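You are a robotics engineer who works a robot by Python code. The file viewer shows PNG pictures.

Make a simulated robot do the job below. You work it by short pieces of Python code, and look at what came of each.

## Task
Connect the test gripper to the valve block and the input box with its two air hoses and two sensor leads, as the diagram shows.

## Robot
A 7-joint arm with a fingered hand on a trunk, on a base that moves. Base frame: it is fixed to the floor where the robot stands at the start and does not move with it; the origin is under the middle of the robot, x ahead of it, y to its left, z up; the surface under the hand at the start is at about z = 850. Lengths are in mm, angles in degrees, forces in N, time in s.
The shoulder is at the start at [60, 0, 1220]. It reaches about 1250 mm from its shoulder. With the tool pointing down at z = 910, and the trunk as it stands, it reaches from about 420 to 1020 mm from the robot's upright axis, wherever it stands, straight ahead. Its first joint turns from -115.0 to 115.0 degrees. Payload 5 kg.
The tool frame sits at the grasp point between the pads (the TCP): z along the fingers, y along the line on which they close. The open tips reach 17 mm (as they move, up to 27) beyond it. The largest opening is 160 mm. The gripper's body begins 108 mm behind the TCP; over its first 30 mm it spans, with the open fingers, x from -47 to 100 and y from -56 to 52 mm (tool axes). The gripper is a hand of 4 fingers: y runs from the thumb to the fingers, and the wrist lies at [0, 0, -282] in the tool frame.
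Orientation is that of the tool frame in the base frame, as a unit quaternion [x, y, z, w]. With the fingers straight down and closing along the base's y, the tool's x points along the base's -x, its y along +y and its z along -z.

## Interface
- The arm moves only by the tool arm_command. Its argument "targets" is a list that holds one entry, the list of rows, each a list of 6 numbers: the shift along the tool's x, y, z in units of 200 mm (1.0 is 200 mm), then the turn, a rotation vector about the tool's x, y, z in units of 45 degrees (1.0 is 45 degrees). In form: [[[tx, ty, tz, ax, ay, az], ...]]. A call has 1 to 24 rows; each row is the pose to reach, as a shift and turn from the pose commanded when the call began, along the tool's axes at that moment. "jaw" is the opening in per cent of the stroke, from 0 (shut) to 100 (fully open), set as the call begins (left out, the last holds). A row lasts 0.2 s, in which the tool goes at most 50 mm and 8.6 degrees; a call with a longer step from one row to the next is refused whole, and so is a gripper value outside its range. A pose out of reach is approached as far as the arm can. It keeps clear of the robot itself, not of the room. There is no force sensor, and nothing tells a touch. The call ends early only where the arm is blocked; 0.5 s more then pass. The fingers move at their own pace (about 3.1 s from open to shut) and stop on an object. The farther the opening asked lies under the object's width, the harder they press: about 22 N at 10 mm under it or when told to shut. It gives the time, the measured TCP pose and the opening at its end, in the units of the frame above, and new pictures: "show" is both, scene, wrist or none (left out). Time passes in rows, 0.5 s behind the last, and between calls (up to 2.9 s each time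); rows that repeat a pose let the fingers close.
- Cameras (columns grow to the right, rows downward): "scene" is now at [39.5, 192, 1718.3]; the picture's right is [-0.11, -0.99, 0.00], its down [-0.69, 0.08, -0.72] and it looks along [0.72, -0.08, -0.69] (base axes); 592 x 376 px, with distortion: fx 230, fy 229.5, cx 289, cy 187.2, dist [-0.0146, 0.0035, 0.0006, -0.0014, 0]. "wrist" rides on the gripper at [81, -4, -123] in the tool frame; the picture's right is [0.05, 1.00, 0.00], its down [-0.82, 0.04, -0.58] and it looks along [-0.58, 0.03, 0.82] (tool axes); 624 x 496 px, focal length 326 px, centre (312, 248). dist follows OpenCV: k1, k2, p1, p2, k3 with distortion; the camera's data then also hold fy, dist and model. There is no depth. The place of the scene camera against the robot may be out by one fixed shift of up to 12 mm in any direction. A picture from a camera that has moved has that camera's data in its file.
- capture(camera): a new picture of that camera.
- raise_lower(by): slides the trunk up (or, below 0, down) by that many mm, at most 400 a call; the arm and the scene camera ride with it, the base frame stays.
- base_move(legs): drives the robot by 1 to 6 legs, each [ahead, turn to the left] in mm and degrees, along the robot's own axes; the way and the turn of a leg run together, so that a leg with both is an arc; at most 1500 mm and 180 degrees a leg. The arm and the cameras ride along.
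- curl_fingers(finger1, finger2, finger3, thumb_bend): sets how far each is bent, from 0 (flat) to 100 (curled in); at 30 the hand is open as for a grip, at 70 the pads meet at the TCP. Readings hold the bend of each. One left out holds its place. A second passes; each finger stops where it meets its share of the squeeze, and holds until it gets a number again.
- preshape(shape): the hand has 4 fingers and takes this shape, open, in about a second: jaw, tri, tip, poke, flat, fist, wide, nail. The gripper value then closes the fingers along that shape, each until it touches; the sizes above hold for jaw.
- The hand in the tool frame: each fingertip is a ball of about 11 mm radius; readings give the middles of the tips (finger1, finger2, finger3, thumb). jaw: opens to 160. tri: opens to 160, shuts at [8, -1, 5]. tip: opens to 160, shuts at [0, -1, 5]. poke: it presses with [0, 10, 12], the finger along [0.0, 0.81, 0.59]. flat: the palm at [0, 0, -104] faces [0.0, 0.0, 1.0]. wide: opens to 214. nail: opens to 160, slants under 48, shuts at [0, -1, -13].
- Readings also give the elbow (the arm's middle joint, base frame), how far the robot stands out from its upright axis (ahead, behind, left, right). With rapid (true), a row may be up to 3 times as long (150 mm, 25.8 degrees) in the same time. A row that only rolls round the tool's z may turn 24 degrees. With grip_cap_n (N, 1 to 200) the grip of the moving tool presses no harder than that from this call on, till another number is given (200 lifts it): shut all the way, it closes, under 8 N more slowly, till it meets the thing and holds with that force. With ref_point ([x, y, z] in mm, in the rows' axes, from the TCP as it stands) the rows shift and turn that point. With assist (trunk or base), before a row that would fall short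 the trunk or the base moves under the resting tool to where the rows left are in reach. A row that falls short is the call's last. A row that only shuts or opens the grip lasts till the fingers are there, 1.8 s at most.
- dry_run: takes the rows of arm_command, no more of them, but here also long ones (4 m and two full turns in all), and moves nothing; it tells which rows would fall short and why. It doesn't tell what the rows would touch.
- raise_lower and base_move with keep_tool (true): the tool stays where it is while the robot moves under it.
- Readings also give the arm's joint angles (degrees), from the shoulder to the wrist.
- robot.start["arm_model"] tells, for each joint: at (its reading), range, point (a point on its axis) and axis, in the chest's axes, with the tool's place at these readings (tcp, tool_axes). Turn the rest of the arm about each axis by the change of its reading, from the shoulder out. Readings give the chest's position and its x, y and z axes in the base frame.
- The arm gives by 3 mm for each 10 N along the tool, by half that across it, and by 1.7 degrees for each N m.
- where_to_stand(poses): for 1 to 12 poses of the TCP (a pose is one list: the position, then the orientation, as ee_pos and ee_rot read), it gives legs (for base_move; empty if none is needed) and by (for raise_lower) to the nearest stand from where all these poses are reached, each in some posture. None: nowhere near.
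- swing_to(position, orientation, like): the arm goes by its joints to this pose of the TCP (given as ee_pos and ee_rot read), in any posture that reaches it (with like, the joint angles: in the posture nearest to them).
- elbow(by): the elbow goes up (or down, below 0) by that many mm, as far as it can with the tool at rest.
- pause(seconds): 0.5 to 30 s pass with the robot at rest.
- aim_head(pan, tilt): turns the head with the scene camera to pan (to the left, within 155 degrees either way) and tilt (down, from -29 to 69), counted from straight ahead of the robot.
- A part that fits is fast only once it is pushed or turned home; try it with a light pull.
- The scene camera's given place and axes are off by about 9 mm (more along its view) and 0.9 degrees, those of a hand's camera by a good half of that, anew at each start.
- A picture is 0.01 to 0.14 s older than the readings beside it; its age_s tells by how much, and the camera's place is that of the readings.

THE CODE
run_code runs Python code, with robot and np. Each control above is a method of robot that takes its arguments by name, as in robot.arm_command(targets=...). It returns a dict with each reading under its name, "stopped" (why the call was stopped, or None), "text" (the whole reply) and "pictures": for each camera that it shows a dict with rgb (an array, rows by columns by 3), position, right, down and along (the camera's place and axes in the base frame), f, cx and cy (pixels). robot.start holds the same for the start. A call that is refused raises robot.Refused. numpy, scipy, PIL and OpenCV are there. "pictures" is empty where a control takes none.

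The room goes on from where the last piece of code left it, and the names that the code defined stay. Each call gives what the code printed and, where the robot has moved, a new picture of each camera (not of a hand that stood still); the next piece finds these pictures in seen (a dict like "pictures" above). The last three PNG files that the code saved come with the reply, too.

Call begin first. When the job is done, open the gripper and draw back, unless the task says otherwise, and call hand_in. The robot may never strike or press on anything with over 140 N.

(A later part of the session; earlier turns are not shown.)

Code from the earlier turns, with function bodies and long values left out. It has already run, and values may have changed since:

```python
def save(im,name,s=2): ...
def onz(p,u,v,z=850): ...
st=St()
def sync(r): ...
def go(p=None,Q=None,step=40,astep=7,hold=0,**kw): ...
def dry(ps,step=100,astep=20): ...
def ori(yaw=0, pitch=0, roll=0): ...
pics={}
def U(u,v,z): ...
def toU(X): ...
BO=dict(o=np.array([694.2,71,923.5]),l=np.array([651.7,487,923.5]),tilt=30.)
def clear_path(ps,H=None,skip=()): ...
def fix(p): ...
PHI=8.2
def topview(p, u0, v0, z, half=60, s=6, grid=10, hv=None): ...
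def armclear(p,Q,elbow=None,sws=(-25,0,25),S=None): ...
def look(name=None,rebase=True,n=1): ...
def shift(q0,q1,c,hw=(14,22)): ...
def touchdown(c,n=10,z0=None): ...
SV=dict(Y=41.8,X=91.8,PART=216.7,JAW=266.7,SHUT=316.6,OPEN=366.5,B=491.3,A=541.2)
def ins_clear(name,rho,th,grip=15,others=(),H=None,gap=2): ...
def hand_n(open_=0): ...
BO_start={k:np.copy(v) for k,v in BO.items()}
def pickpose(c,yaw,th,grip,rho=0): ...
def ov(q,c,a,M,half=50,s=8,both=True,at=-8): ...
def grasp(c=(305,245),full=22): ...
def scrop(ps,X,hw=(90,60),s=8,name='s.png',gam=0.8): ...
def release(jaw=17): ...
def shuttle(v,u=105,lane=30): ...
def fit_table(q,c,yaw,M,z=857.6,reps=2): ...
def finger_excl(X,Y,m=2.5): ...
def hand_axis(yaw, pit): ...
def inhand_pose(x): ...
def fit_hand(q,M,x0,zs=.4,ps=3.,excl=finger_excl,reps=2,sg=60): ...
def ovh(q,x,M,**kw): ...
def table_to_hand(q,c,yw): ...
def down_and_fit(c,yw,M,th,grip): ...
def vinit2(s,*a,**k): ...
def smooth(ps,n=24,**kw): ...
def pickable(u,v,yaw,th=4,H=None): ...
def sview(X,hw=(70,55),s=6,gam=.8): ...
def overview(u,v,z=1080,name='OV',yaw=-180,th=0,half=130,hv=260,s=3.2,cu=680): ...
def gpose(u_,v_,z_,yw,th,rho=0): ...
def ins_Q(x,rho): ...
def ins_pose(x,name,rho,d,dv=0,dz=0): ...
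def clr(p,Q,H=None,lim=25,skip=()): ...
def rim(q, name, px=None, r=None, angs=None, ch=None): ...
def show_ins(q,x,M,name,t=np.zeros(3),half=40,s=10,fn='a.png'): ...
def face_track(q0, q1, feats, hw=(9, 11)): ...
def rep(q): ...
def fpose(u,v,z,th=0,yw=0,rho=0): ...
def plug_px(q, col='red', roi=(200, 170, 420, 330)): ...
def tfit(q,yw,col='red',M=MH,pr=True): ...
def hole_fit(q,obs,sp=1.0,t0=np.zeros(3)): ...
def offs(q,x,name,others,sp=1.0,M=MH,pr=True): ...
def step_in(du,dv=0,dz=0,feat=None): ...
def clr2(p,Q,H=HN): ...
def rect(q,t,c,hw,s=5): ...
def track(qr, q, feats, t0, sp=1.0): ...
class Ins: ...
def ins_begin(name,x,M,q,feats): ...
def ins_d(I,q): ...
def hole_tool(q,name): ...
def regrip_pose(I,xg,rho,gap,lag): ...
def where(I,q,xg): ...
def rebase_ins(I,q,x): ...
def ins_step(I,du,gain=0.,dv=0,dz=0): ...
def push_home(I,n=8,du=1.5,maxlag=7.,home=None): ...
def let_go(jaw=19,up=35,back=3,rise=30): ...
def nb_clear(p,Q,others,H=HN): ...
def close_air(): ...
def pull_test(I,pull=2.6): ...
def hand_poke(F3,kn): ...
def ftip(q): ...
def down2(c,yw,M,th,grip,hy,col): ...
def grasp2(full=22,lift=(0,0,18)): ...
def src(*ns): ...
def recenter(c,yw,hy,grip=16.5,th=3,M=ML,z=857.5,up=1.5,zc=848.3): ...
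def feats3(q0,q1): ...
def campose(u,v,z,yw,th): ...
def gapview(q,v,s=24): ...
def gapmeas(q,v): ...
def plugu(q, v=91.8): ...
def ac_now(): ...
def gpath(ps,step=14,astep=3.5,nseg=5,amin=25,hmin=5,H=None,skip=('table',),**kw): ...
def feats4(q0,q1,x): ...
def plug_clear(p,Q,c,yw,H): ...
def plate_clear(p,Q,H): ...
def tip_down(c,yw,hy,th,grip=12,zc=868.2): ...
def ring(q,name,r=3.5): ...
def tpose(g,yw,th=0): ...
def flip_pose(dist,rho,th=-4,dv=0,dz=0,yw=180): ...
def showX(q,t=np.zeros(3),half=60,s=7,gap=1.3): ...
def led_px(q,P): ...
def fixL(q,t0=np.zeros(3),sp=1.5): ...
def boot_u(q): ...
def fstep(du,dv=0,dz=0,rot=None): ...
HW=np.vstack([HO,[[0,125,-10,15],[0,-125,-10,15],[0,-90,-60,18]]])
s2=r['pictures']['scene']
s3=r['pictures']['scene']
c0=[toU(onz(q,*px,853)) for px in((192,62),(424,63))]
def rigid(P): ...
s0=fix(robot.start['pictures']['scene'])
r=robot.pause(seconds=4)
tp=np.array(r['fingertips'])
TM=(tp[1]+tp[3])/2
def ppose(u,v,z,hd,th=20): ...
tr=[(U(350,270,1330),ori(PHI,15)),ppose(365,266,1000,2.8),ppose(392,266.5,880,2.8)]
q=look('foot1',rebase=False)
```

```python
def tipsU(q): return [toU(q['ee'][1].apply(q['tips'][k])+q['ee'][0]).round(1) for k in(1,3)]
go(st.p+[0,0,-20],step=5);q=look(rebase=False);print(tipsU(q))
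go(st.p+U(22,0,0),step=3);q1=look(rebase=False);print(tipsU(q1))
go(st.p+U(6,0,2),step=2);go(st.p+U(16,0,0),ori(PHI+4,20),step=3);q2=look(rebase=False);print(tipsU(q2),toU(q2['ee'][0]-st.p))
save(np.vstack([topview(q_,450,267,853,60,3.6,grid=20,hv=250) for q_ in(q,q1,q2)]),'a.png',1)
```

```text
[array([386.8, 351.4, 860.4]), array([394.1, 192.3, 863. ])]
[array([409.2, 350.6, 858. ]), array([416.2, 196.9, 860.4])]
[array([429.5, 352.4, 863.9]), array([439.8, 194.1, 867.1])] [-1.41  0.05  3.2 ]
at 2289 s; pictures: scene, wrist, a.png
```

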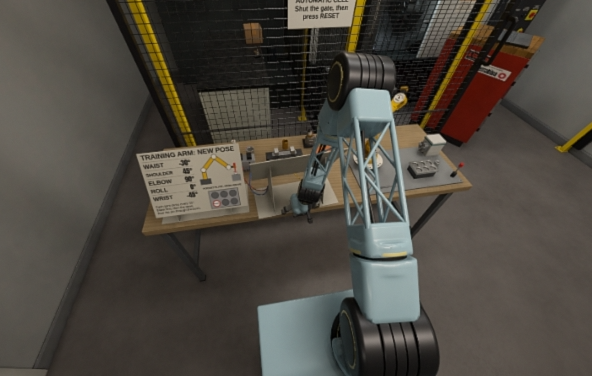

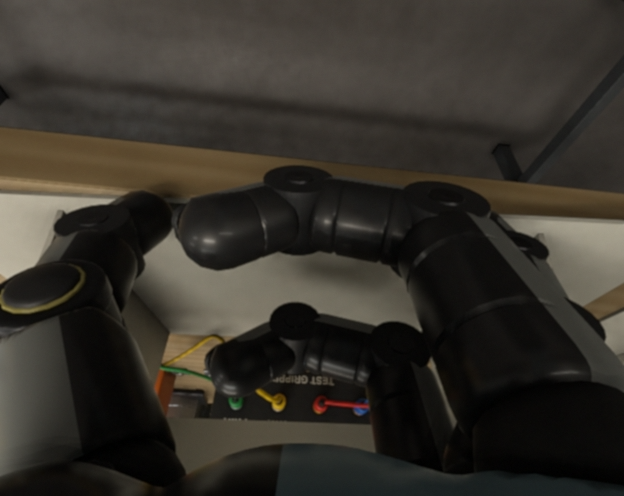

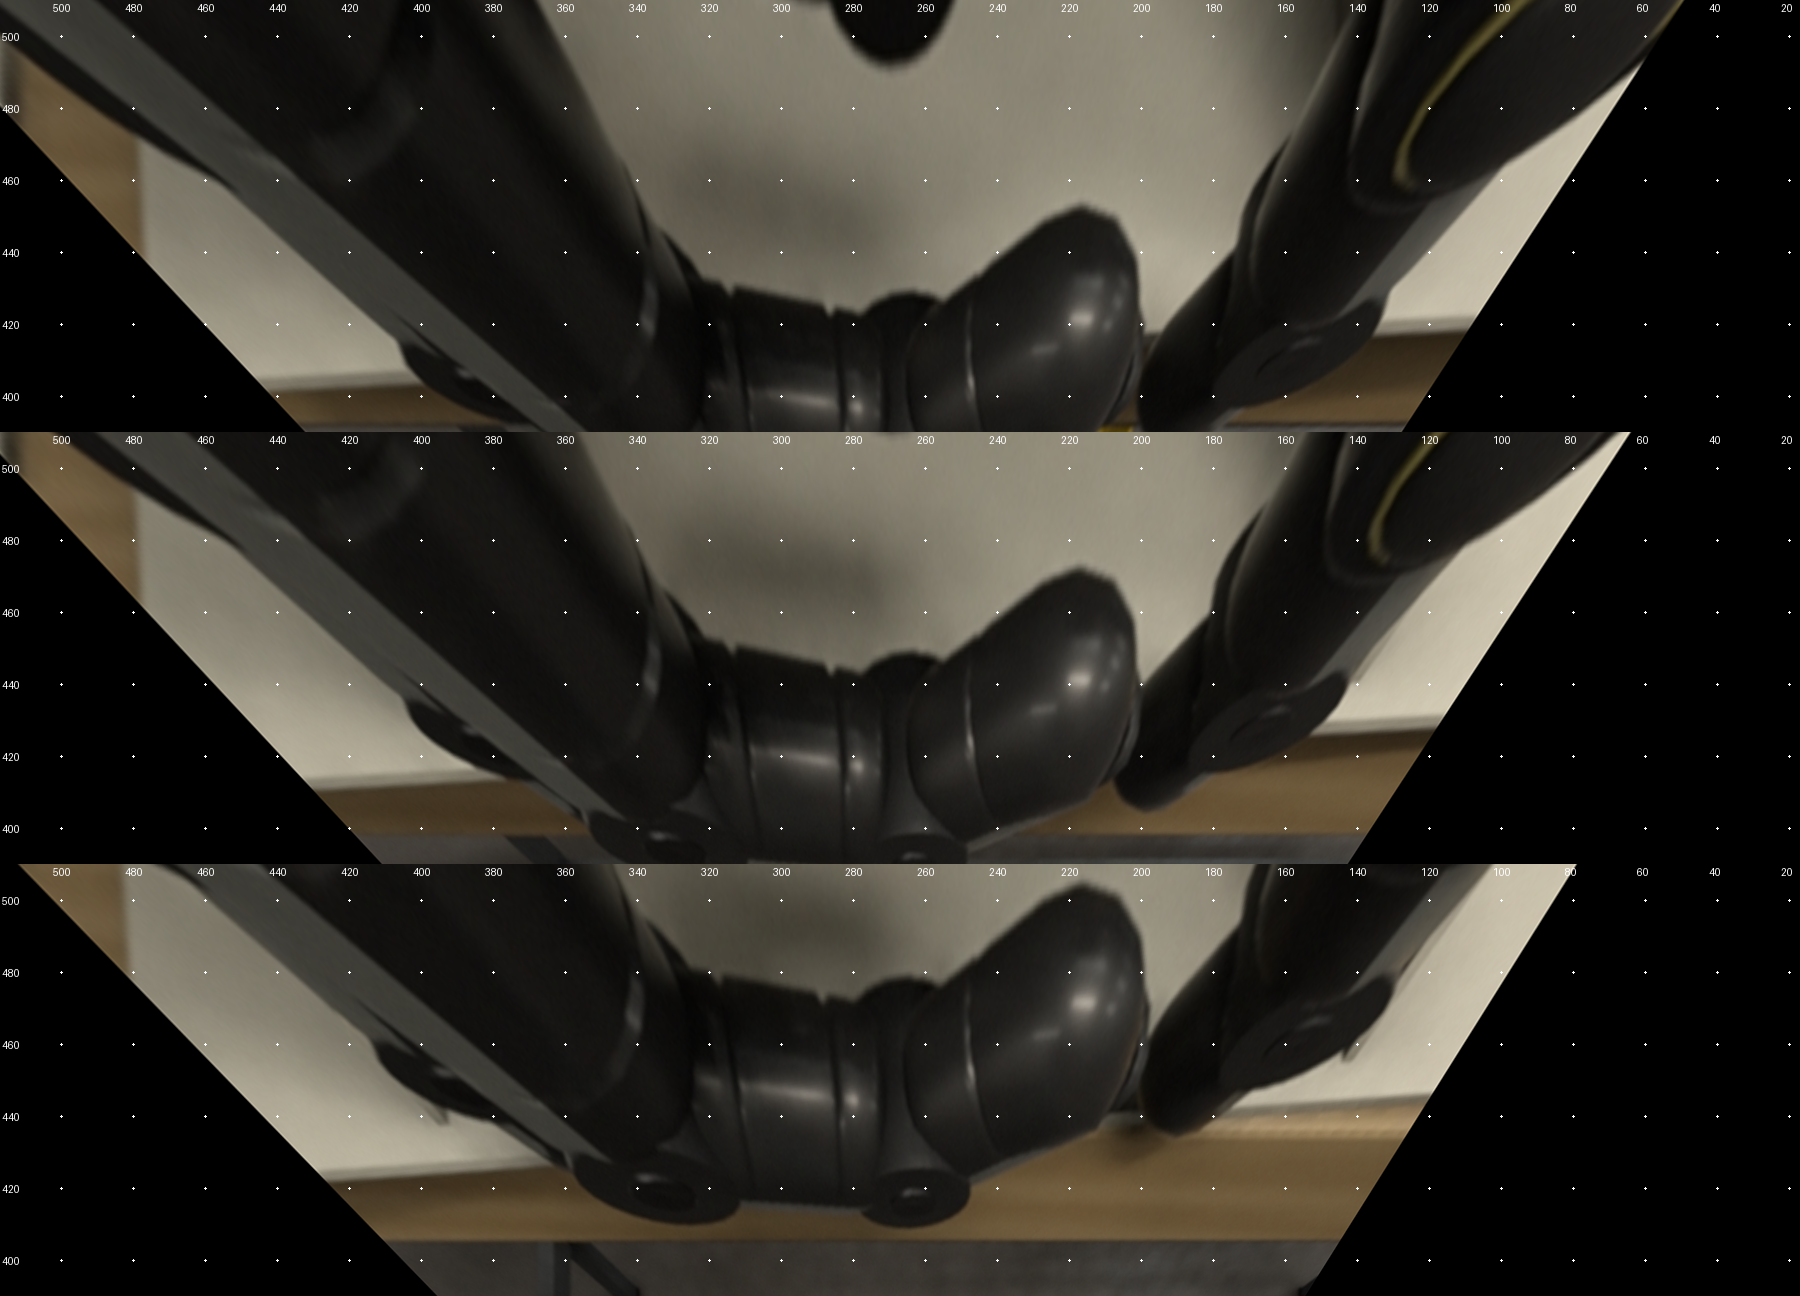

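```python
go(st.p+U(20,-1,0),ori(PHI+5,20),step=2.5);q3=look(rebase=False);print(tipsU(q3),toU(q3['ee'][0]-st.p))
save(np.vstack([topview(q_,470,267,853,60,3.6,grid=20,hv=250) for q_ in(q2,q3)]),'a.png',1);save(sview(U(620,280,900),(70,50),8),'b.png',1)
```

```text
[array([447.8, 351.4, 863.1]), array([459.9, 194.1, 866.9])] [-1.04  1.16  2.72]
at 2292 s; pictures: scene, wrist, a.png, b.png
```

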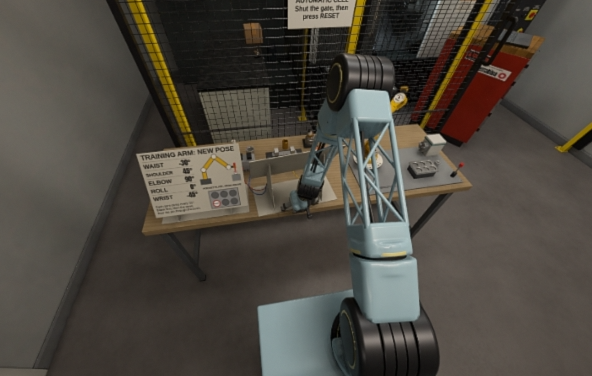

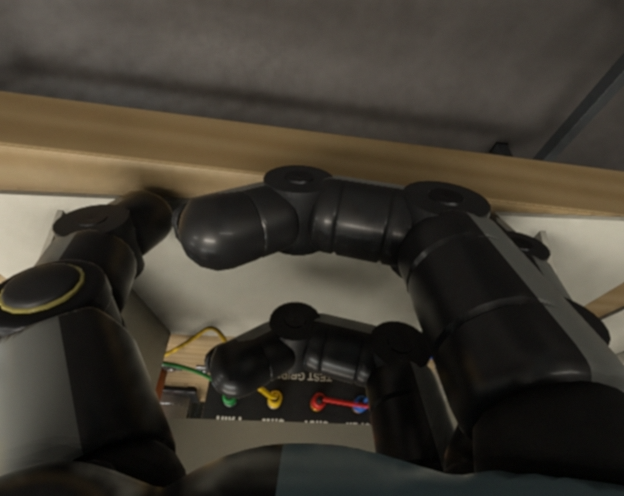

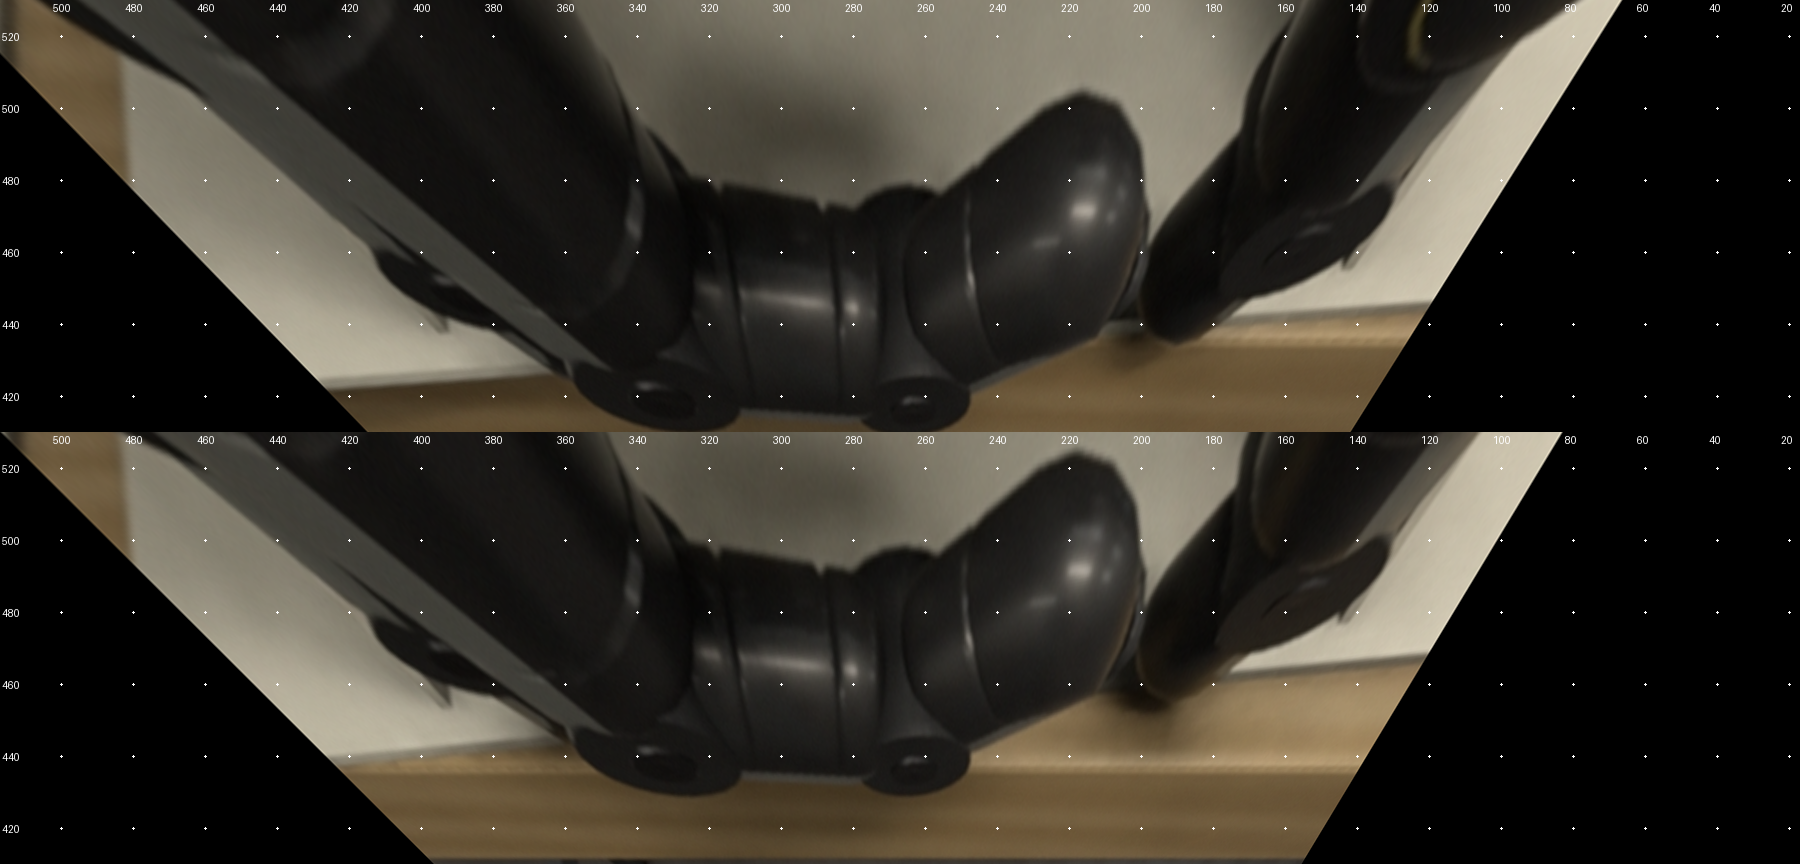

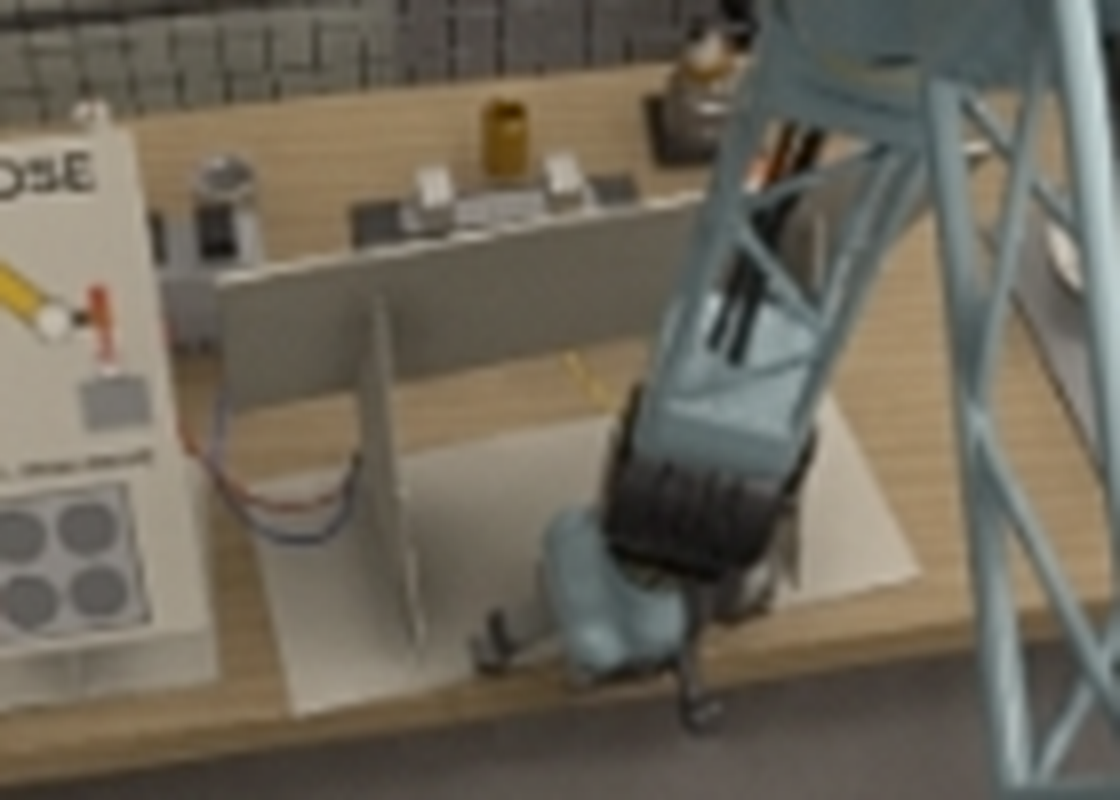

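```python
go(st.p+U(22,-2,0),ori(PHI+5.7,20),step=2.5);q4=look(rebase=False);print(tipsU(q4),toU(q4['ee'][0]-st.p))
go(st.p+[0,0,14],step=4);go(st.p+U(-50,0,30),step=12)
BO_moved=dict(BO);BO.update({k:np.array(v_) for k,v_ in BO_start.items()})
ok=gpath([ppose(380,266,1050,3),(U(360,270,1330),ori(PHI,12)),(U(432,281,1398),ori(PHI,0))],step=35,astep=6,H=HW,hmin=15,nseg=8)
robot.preshape(shape='wide');robot.pause(seconds=5);q=look('foot2')
save(topview(q,540,280,853,150,3,grid=20,hv=260),'a.png',1)
```

```text
[array([468.6, 348.4, 864.7]), array([482.7, 191.8, 867. ])] [-1.59  0.12  4.13]
ok hand (89.3, 'board') arm 130 (array([ -15.,  302., 1802.]), [(426, 'board')], [-22.6, 14.0, -24.5, 97.2, 6.1, 70.2, -93.3])
at 2308 s; pictures: scene, wrist, a.png
```

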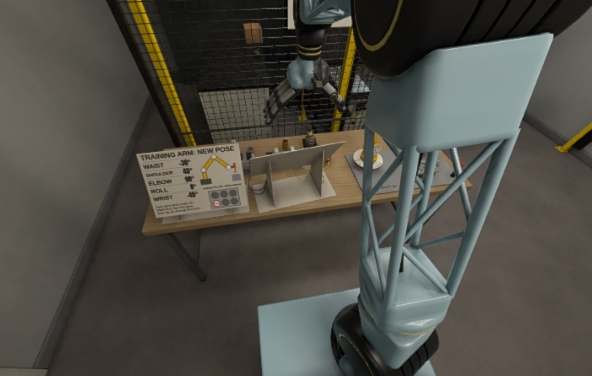

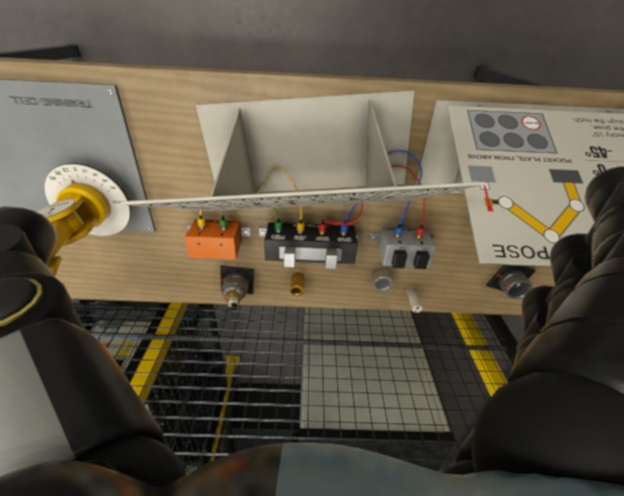

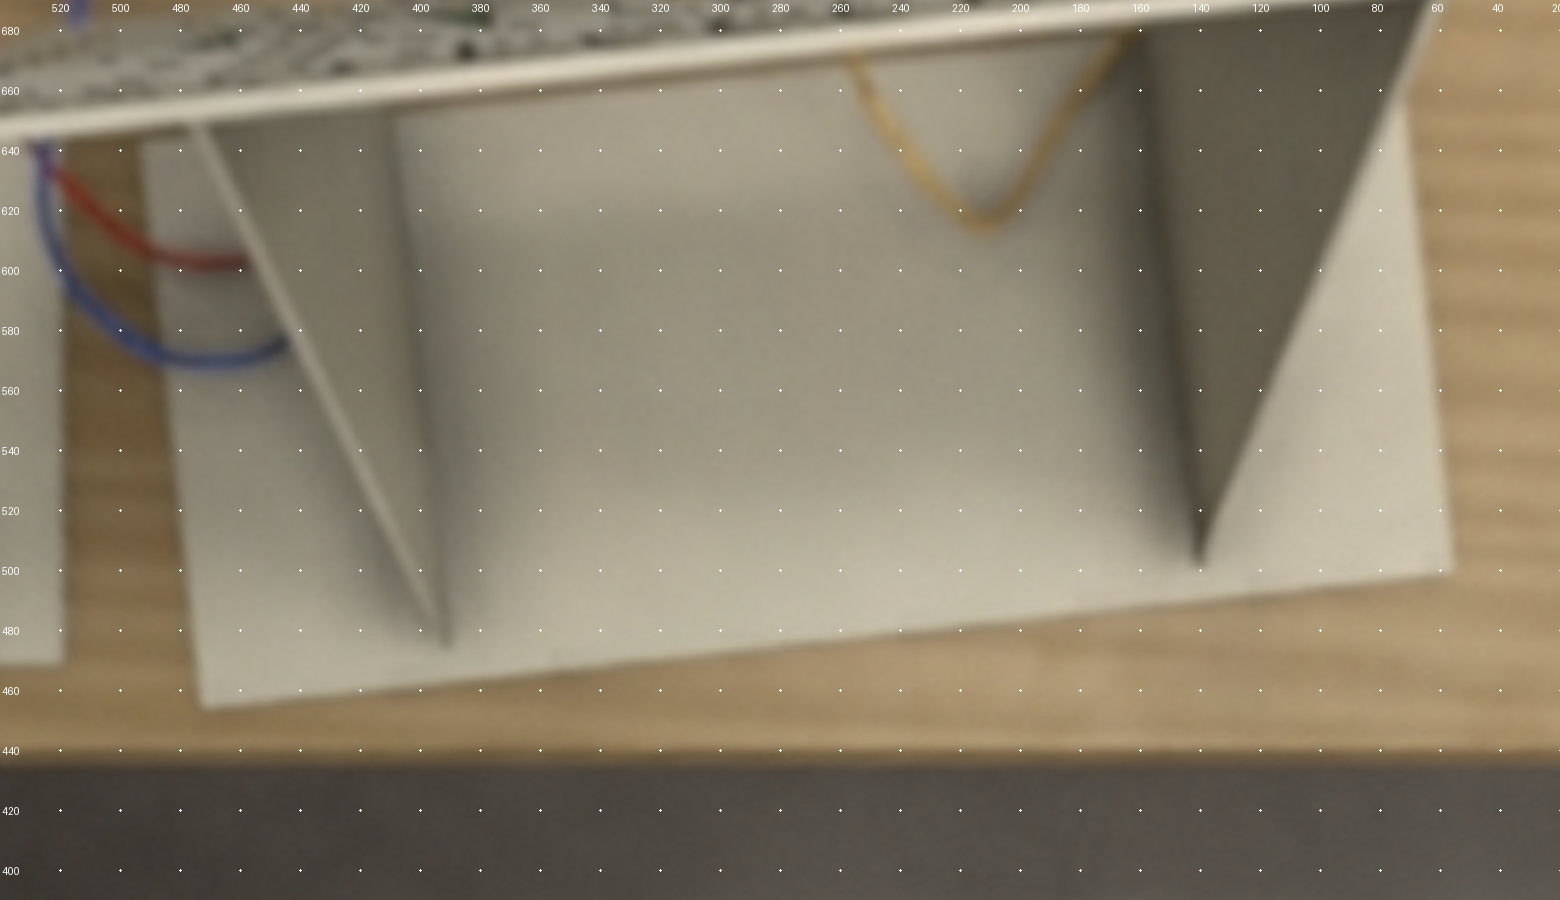

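```python
r=robot.capture(camera='scene')
print(r['text'])
from PIL import Image
im=Image.fromarray(r['pictures']['scene']['rgb']).resize((1776,1128),Image.LANCZOS); im.save('fin_scene.png')
r2=robot.capture(camera='wrist')
im=Image.fromarray(r2['pictures']['wrist']['rgb']).resize((1560,1240),Image.LANCZOS); im.save('fin_wrist.png')
```

```text
taken
at 2308 s; pictures: fin_scene.png, fin_wrist.png
```

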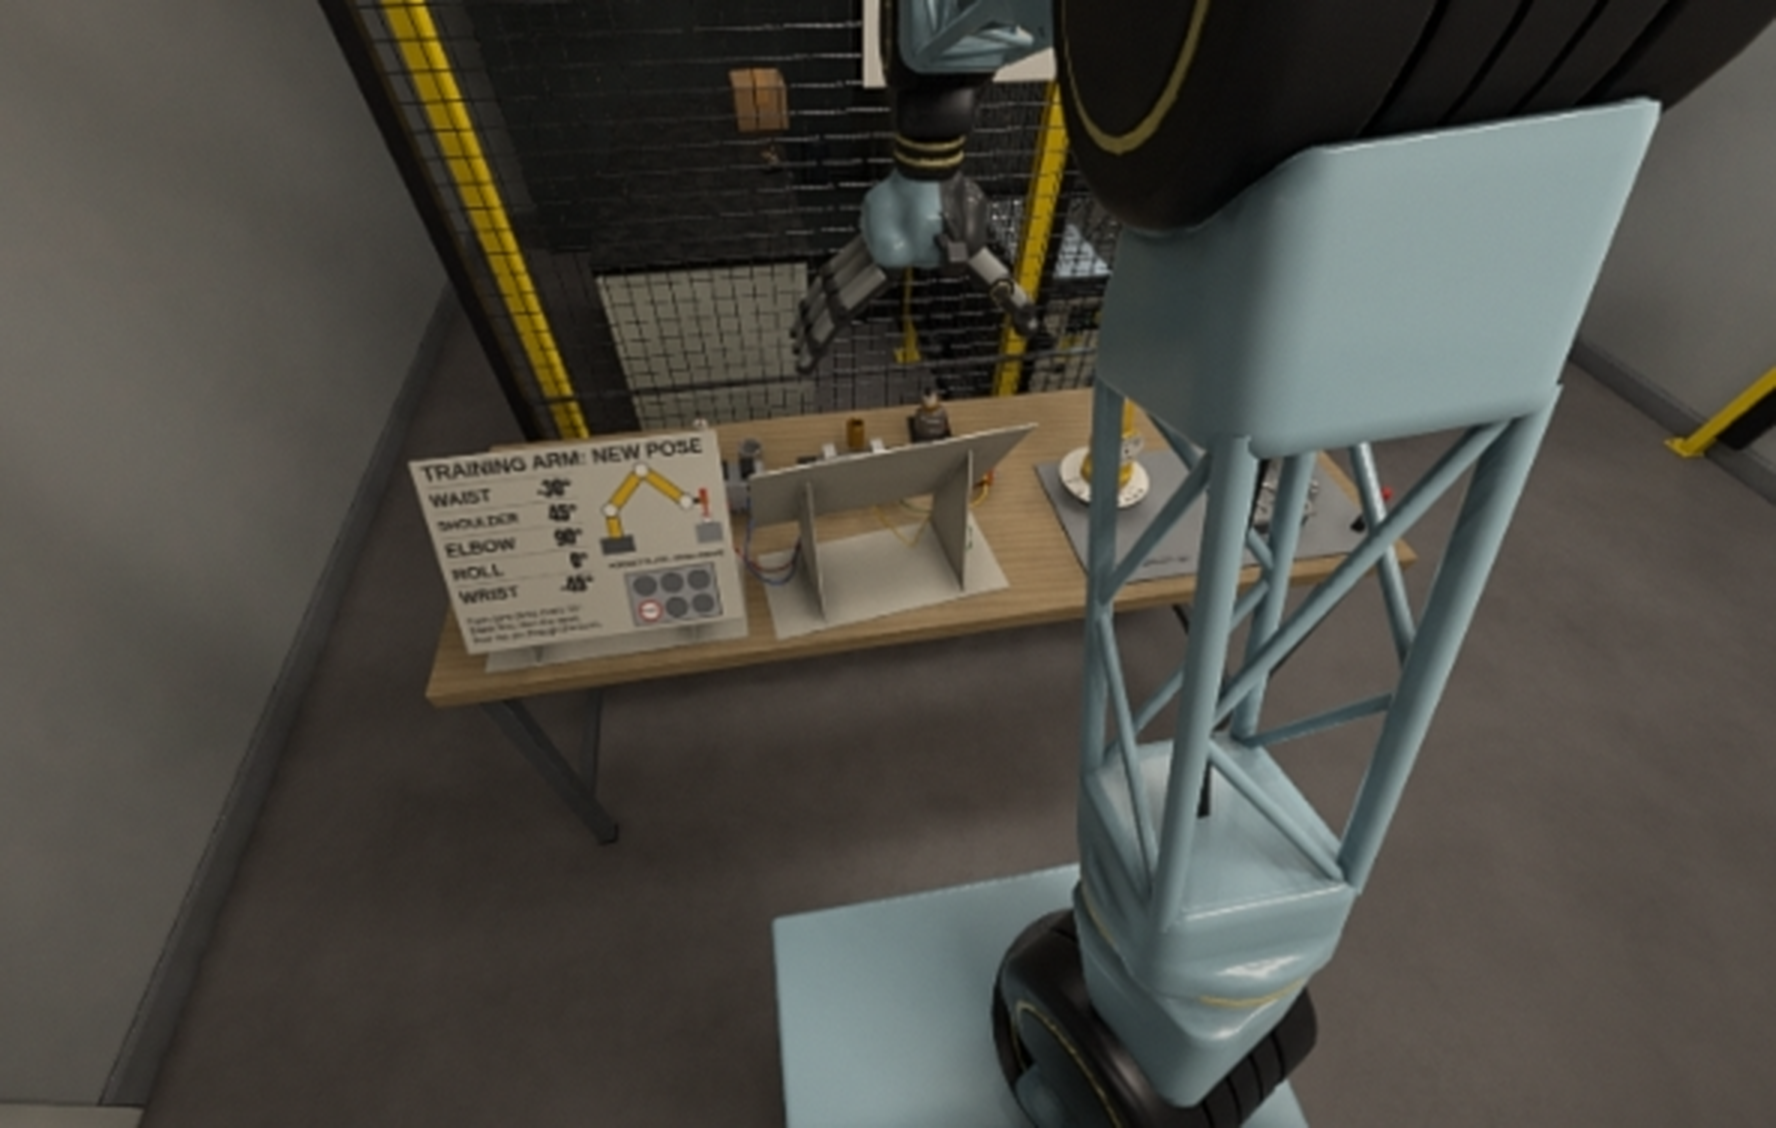

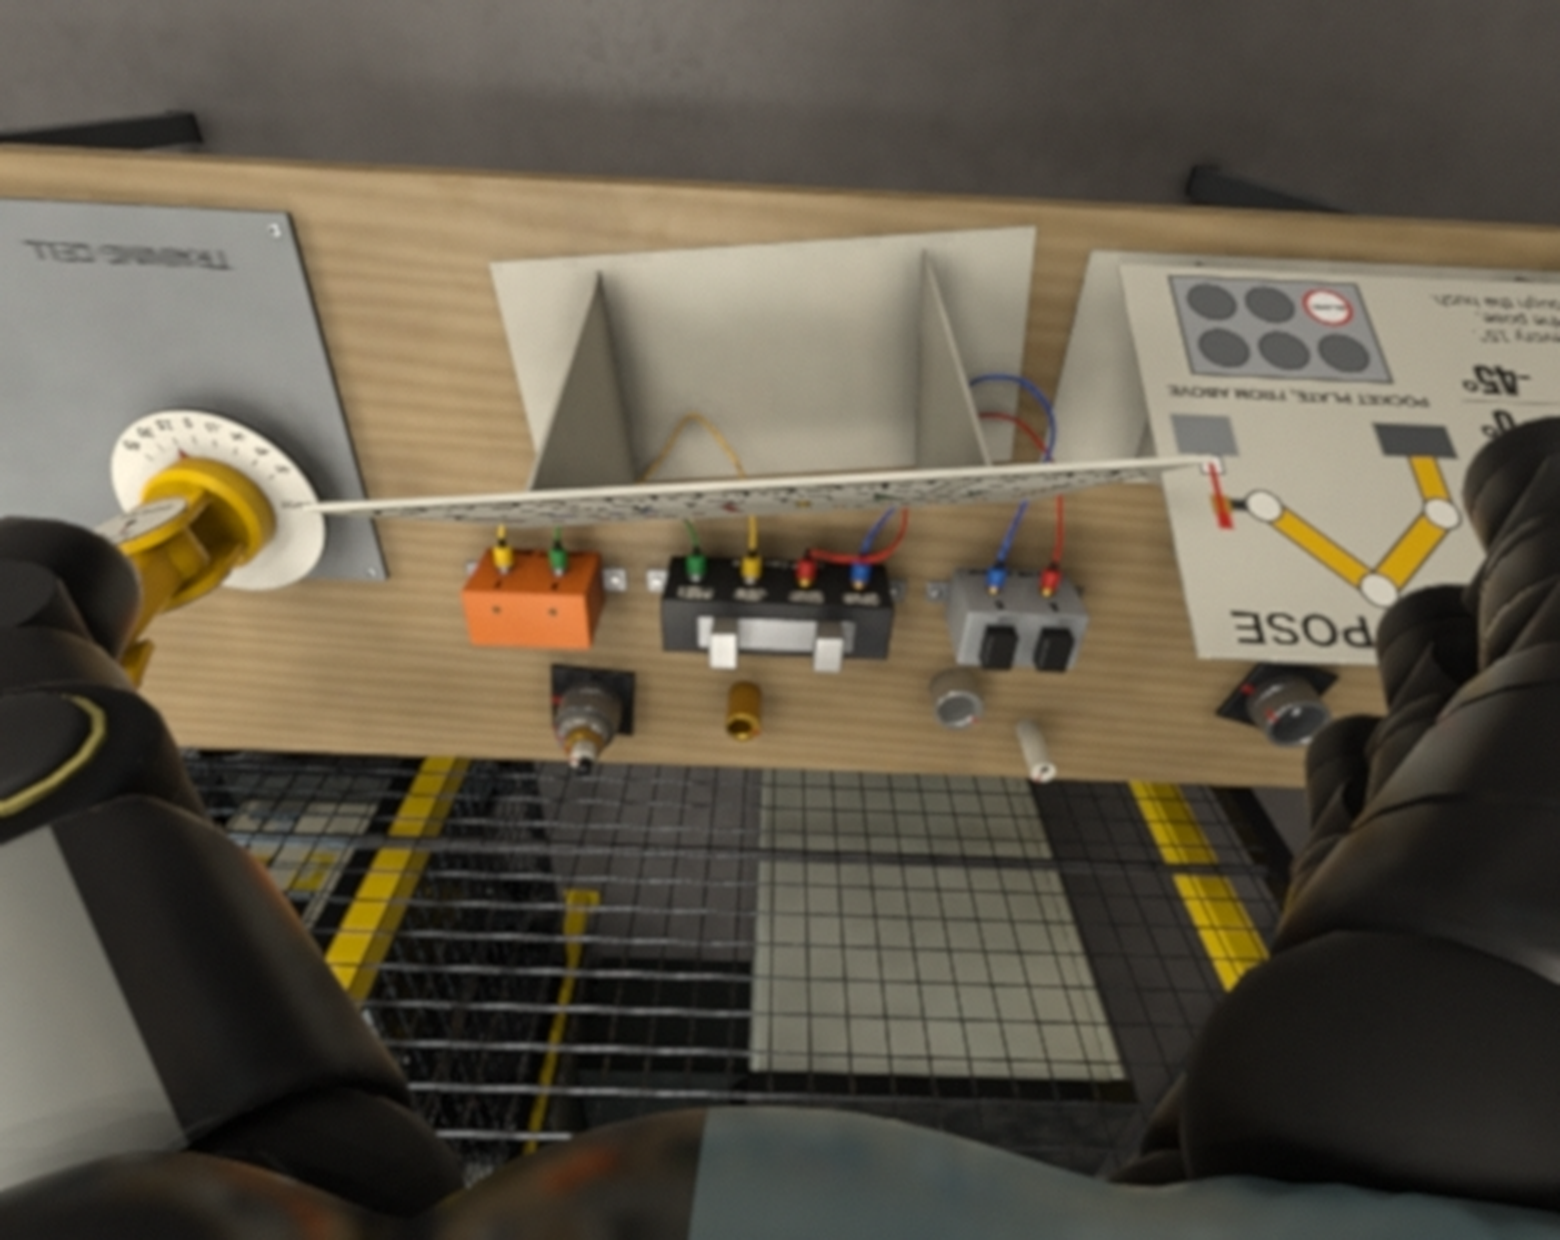

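```python
for v in (67,242,341,516):
    ps=[campose(753,v,1135,0,-10)]
    print(v,toU(ps[0][0]).round(0))
print(ac_now())
print({k:v for k,v in st.r.items() if k not in('pictures','text')})
```

```text
67 [ 811.   71. 1000.]
242 [ 811.  246. 1000.]
341 [ 811.  345. 1000.]
516 [ 811.  520. 1000.]
(array([ -15.,  302., 1802.]), [(426, 'board')], [-22.6, 14.0, -24.4, 97.2, 6.1, 70.1, -93.3])
{'stopped': None, 'time': 2307.9, 'ee_pos': [389.0, 338.6, 1400.9], 'ee_rot': [-0.07, 0.998, 0.001, 0.0], 'width': 213.9, 'shape': 'wide', 'bend': [8.0, 8.0, 8.0, 0.0], 'fingertips': [[30.0, 119.1, -12.2], [-0.1, 119.0, -11.9], [-30.3, 118.6, -12.1], [0.0, -119.7, -15.5]], 'joint angles': [-22.6, 14.0, -24.4, 97.2, 6.1, 70.1, -93.3], 'elbow': [-57.9, 297.2, 1801.6], "joints allow a turn about the tool's z of": [310.0, -80.0], 'trunk travel left (down, up)': [-679.0, 311.0], 'robot x, y, heading': [-259.7, 222.8, 8.0], 'stands out': [712.0, 310.0, 350.0, 350.0], 'chest position': [-261.7, 222.3, 1322.5], 'chest axes': [[0.9902, 0.1398, -0.0001], [-0.1398, 0.9902, -0.0001], [0.0001, 0.0001, 1.0]], 'head pan, tilt': [-10.1, 50.1]}
at 2308 s; pictures: none, as the robot has not moved
```

```python
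r=robot.base_move(legs=[[325.,0]]);sync(r)
x,y,h=r['robot x, y, heading'];print(toU([x,y,0]),h,r['stopped'],toU(st.p),ac_now())
for v in (67,242,341,516):
    ps=[campose(753,v,1400,0,-10),campose(753,v,1135,0,-10)]
    p_,Q_=ps[1]
    print(v,clear_path(ps,HW,skip=('table',)),armclear(p_,Q_),dry(ps)[:80])
```

```text
[ 99.58 255.61   0.  ] 7.9 None [ 762.33  276.5  1401.4 ] (array([ 317.,  299., 1797.]), [(313, 'board')], [-22.6, 14.0, -24.4, 97.1, 6.1, 70.2, -93.3])
67 (46.8, 'grip') [(202, 'board'), (211, 'tarm'), (202, 'tarm')] every row is in reach
fingertips at the last pose, as now bent (base frame): [[7
242 (37.8, 'grip') [(210, 'board'), (225, 'board'), (219, 'board')] every row is in reach
fingertips at the last pose, as now bent (base frame): [[7
341 (35.3, 'grip') [(213, 'board'), (223, 'board'), (211, 'board')] every row is in reach
fingertips at the last pose, as now bent (base frame): [[7
516 (51.1, 'valve') [(174, 'board2'), (187, 'board2'), (193, 'board2')] every row is in reach
fingertips at the last pose, as now bent (base frame): [[6
at 2310 s; pictures: scene, wrist
```

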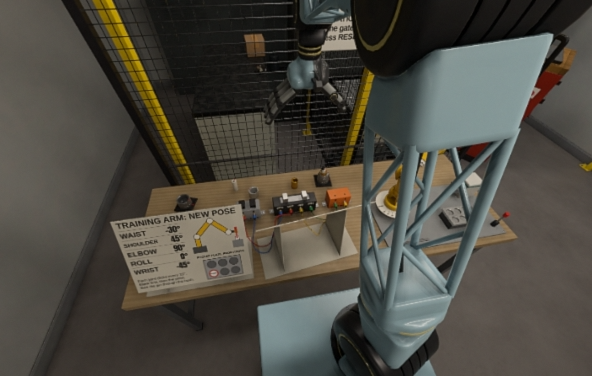

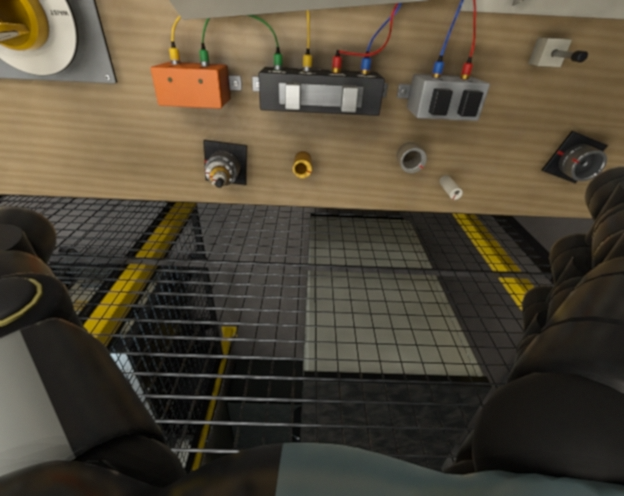

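```python
print(SV)
ims=[];ok=gpath([campose(753,67,1400,0,-10)],H=HW,hmin=30,amin=80)
if ok:
  for vc,ks in ((67,('Y','X')),(242,('PART','JAW')),(341,('SHUT','OPEN')),(516,('B','A'))):
    ok=gpath([campose(753,vc,1160,0,-10)],H=HW,hmin=30,amin=80)
    if not ok: break
    q=look('fin_%d'%vc,n=3)
    for k in ks:
        print(k,gapmeas(q,SV[k]));ims.append(gapview(q,SV[k],17))
  if len(ims)==8:
    Image.fromarray(np.vstack([np.hstack(ims[:4]),np.hstack(ims[4:])])).save('fin_gaps.png')
    Image.fromarray(np.vstack([np.hstack([pics['fin_67']['rgb'],pics['fin_242']['rgb']]),np.hstack([pics['fin_341']['rgb'],pics['fin_516']['rgb']])])).resize((1872,1488),Image.LANCZOS).save('fin_all.png')
```

```text
{'Y': 41.8, 'X': 91.8, 'PART': 216.7, 'JAW': 266.7, 'SHUT': 316.6, 'OPEN': 366.5, 'B': 491.25, 'A': 541.25}
ok hand (137.1, 'tarm') arm 274 (array([ 468.,  250., 1720.]), [(265, 'board')], [-2.7, 33.6, -25.5, 87.4, 11.1, 71.4, -114.8])
ok hand (67.3, 'grip') arm 223 (array([ 566.,  235., 1617.]), [(219, 'board')], [0.2, 49.4, -20.8, 93.0, 16.6, 50.5, -117.4])
Y (np.float64(755.97), np.float64(747.58), np.float64(8.39), array([ 754.5,   68.8, 1164.4]))
X (np.float64(755.87), np.float64(747.61), np.float64(8.26), array([ 754.5,   68.8, 1164.4]))
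ok hand (57.5, 'grip') arm 219 (array([ 545.,  330., 1633.]), [(227, 'board')], [-13.2, 47.0, -19.3, 97.4, 18.5, 48.8, -105.3])
PART (np.float64(756.58), np.float64(748.65), np.float64(7.93), array([ 757. ,  243.7, 1163.6]))
JAW (np.float64(756.58), np.float64(748.5), np.float64(8.08), array([ 757. ,  243.7, 1163.6]))
ok hand (59.0, 'grip') arm 226 (array([ 537.,  388., 1631.]), [(227, 'board')], [-21.2, 47.5, -19.2, 96.6, 20.0, 49.5, -98.1])
SHUT (np.float64(757.57), np.float64(748.35), np.float64(9.21), array([ 754.2,  343.9, 1164.1]))
OPEN (np.float64(756.69), np.float64(748.26), np.float64(8.43), array([ 754.2,  343.9, 1164.1]))
ok hand (57.6, 'grip') arm 199 (array([ 516.,  467., 1610.]), [(197, 'board2')], [-32.6, 50.5, -17.4, 89.1, 21.1, 53.2, -84.4])
B (np.float64(755.5), np.float64(747.8), np.float64(7.7), array([ 752.8,  516.5, 1164.4]))
A (np.float64(755.13), np.float64(747.51), np.float64(7.62), array([ 752.8,  516.5, 1164.4]))
at 2336 s; pictures: scene, wrist, fin_gaps.png, fin_all.png
```

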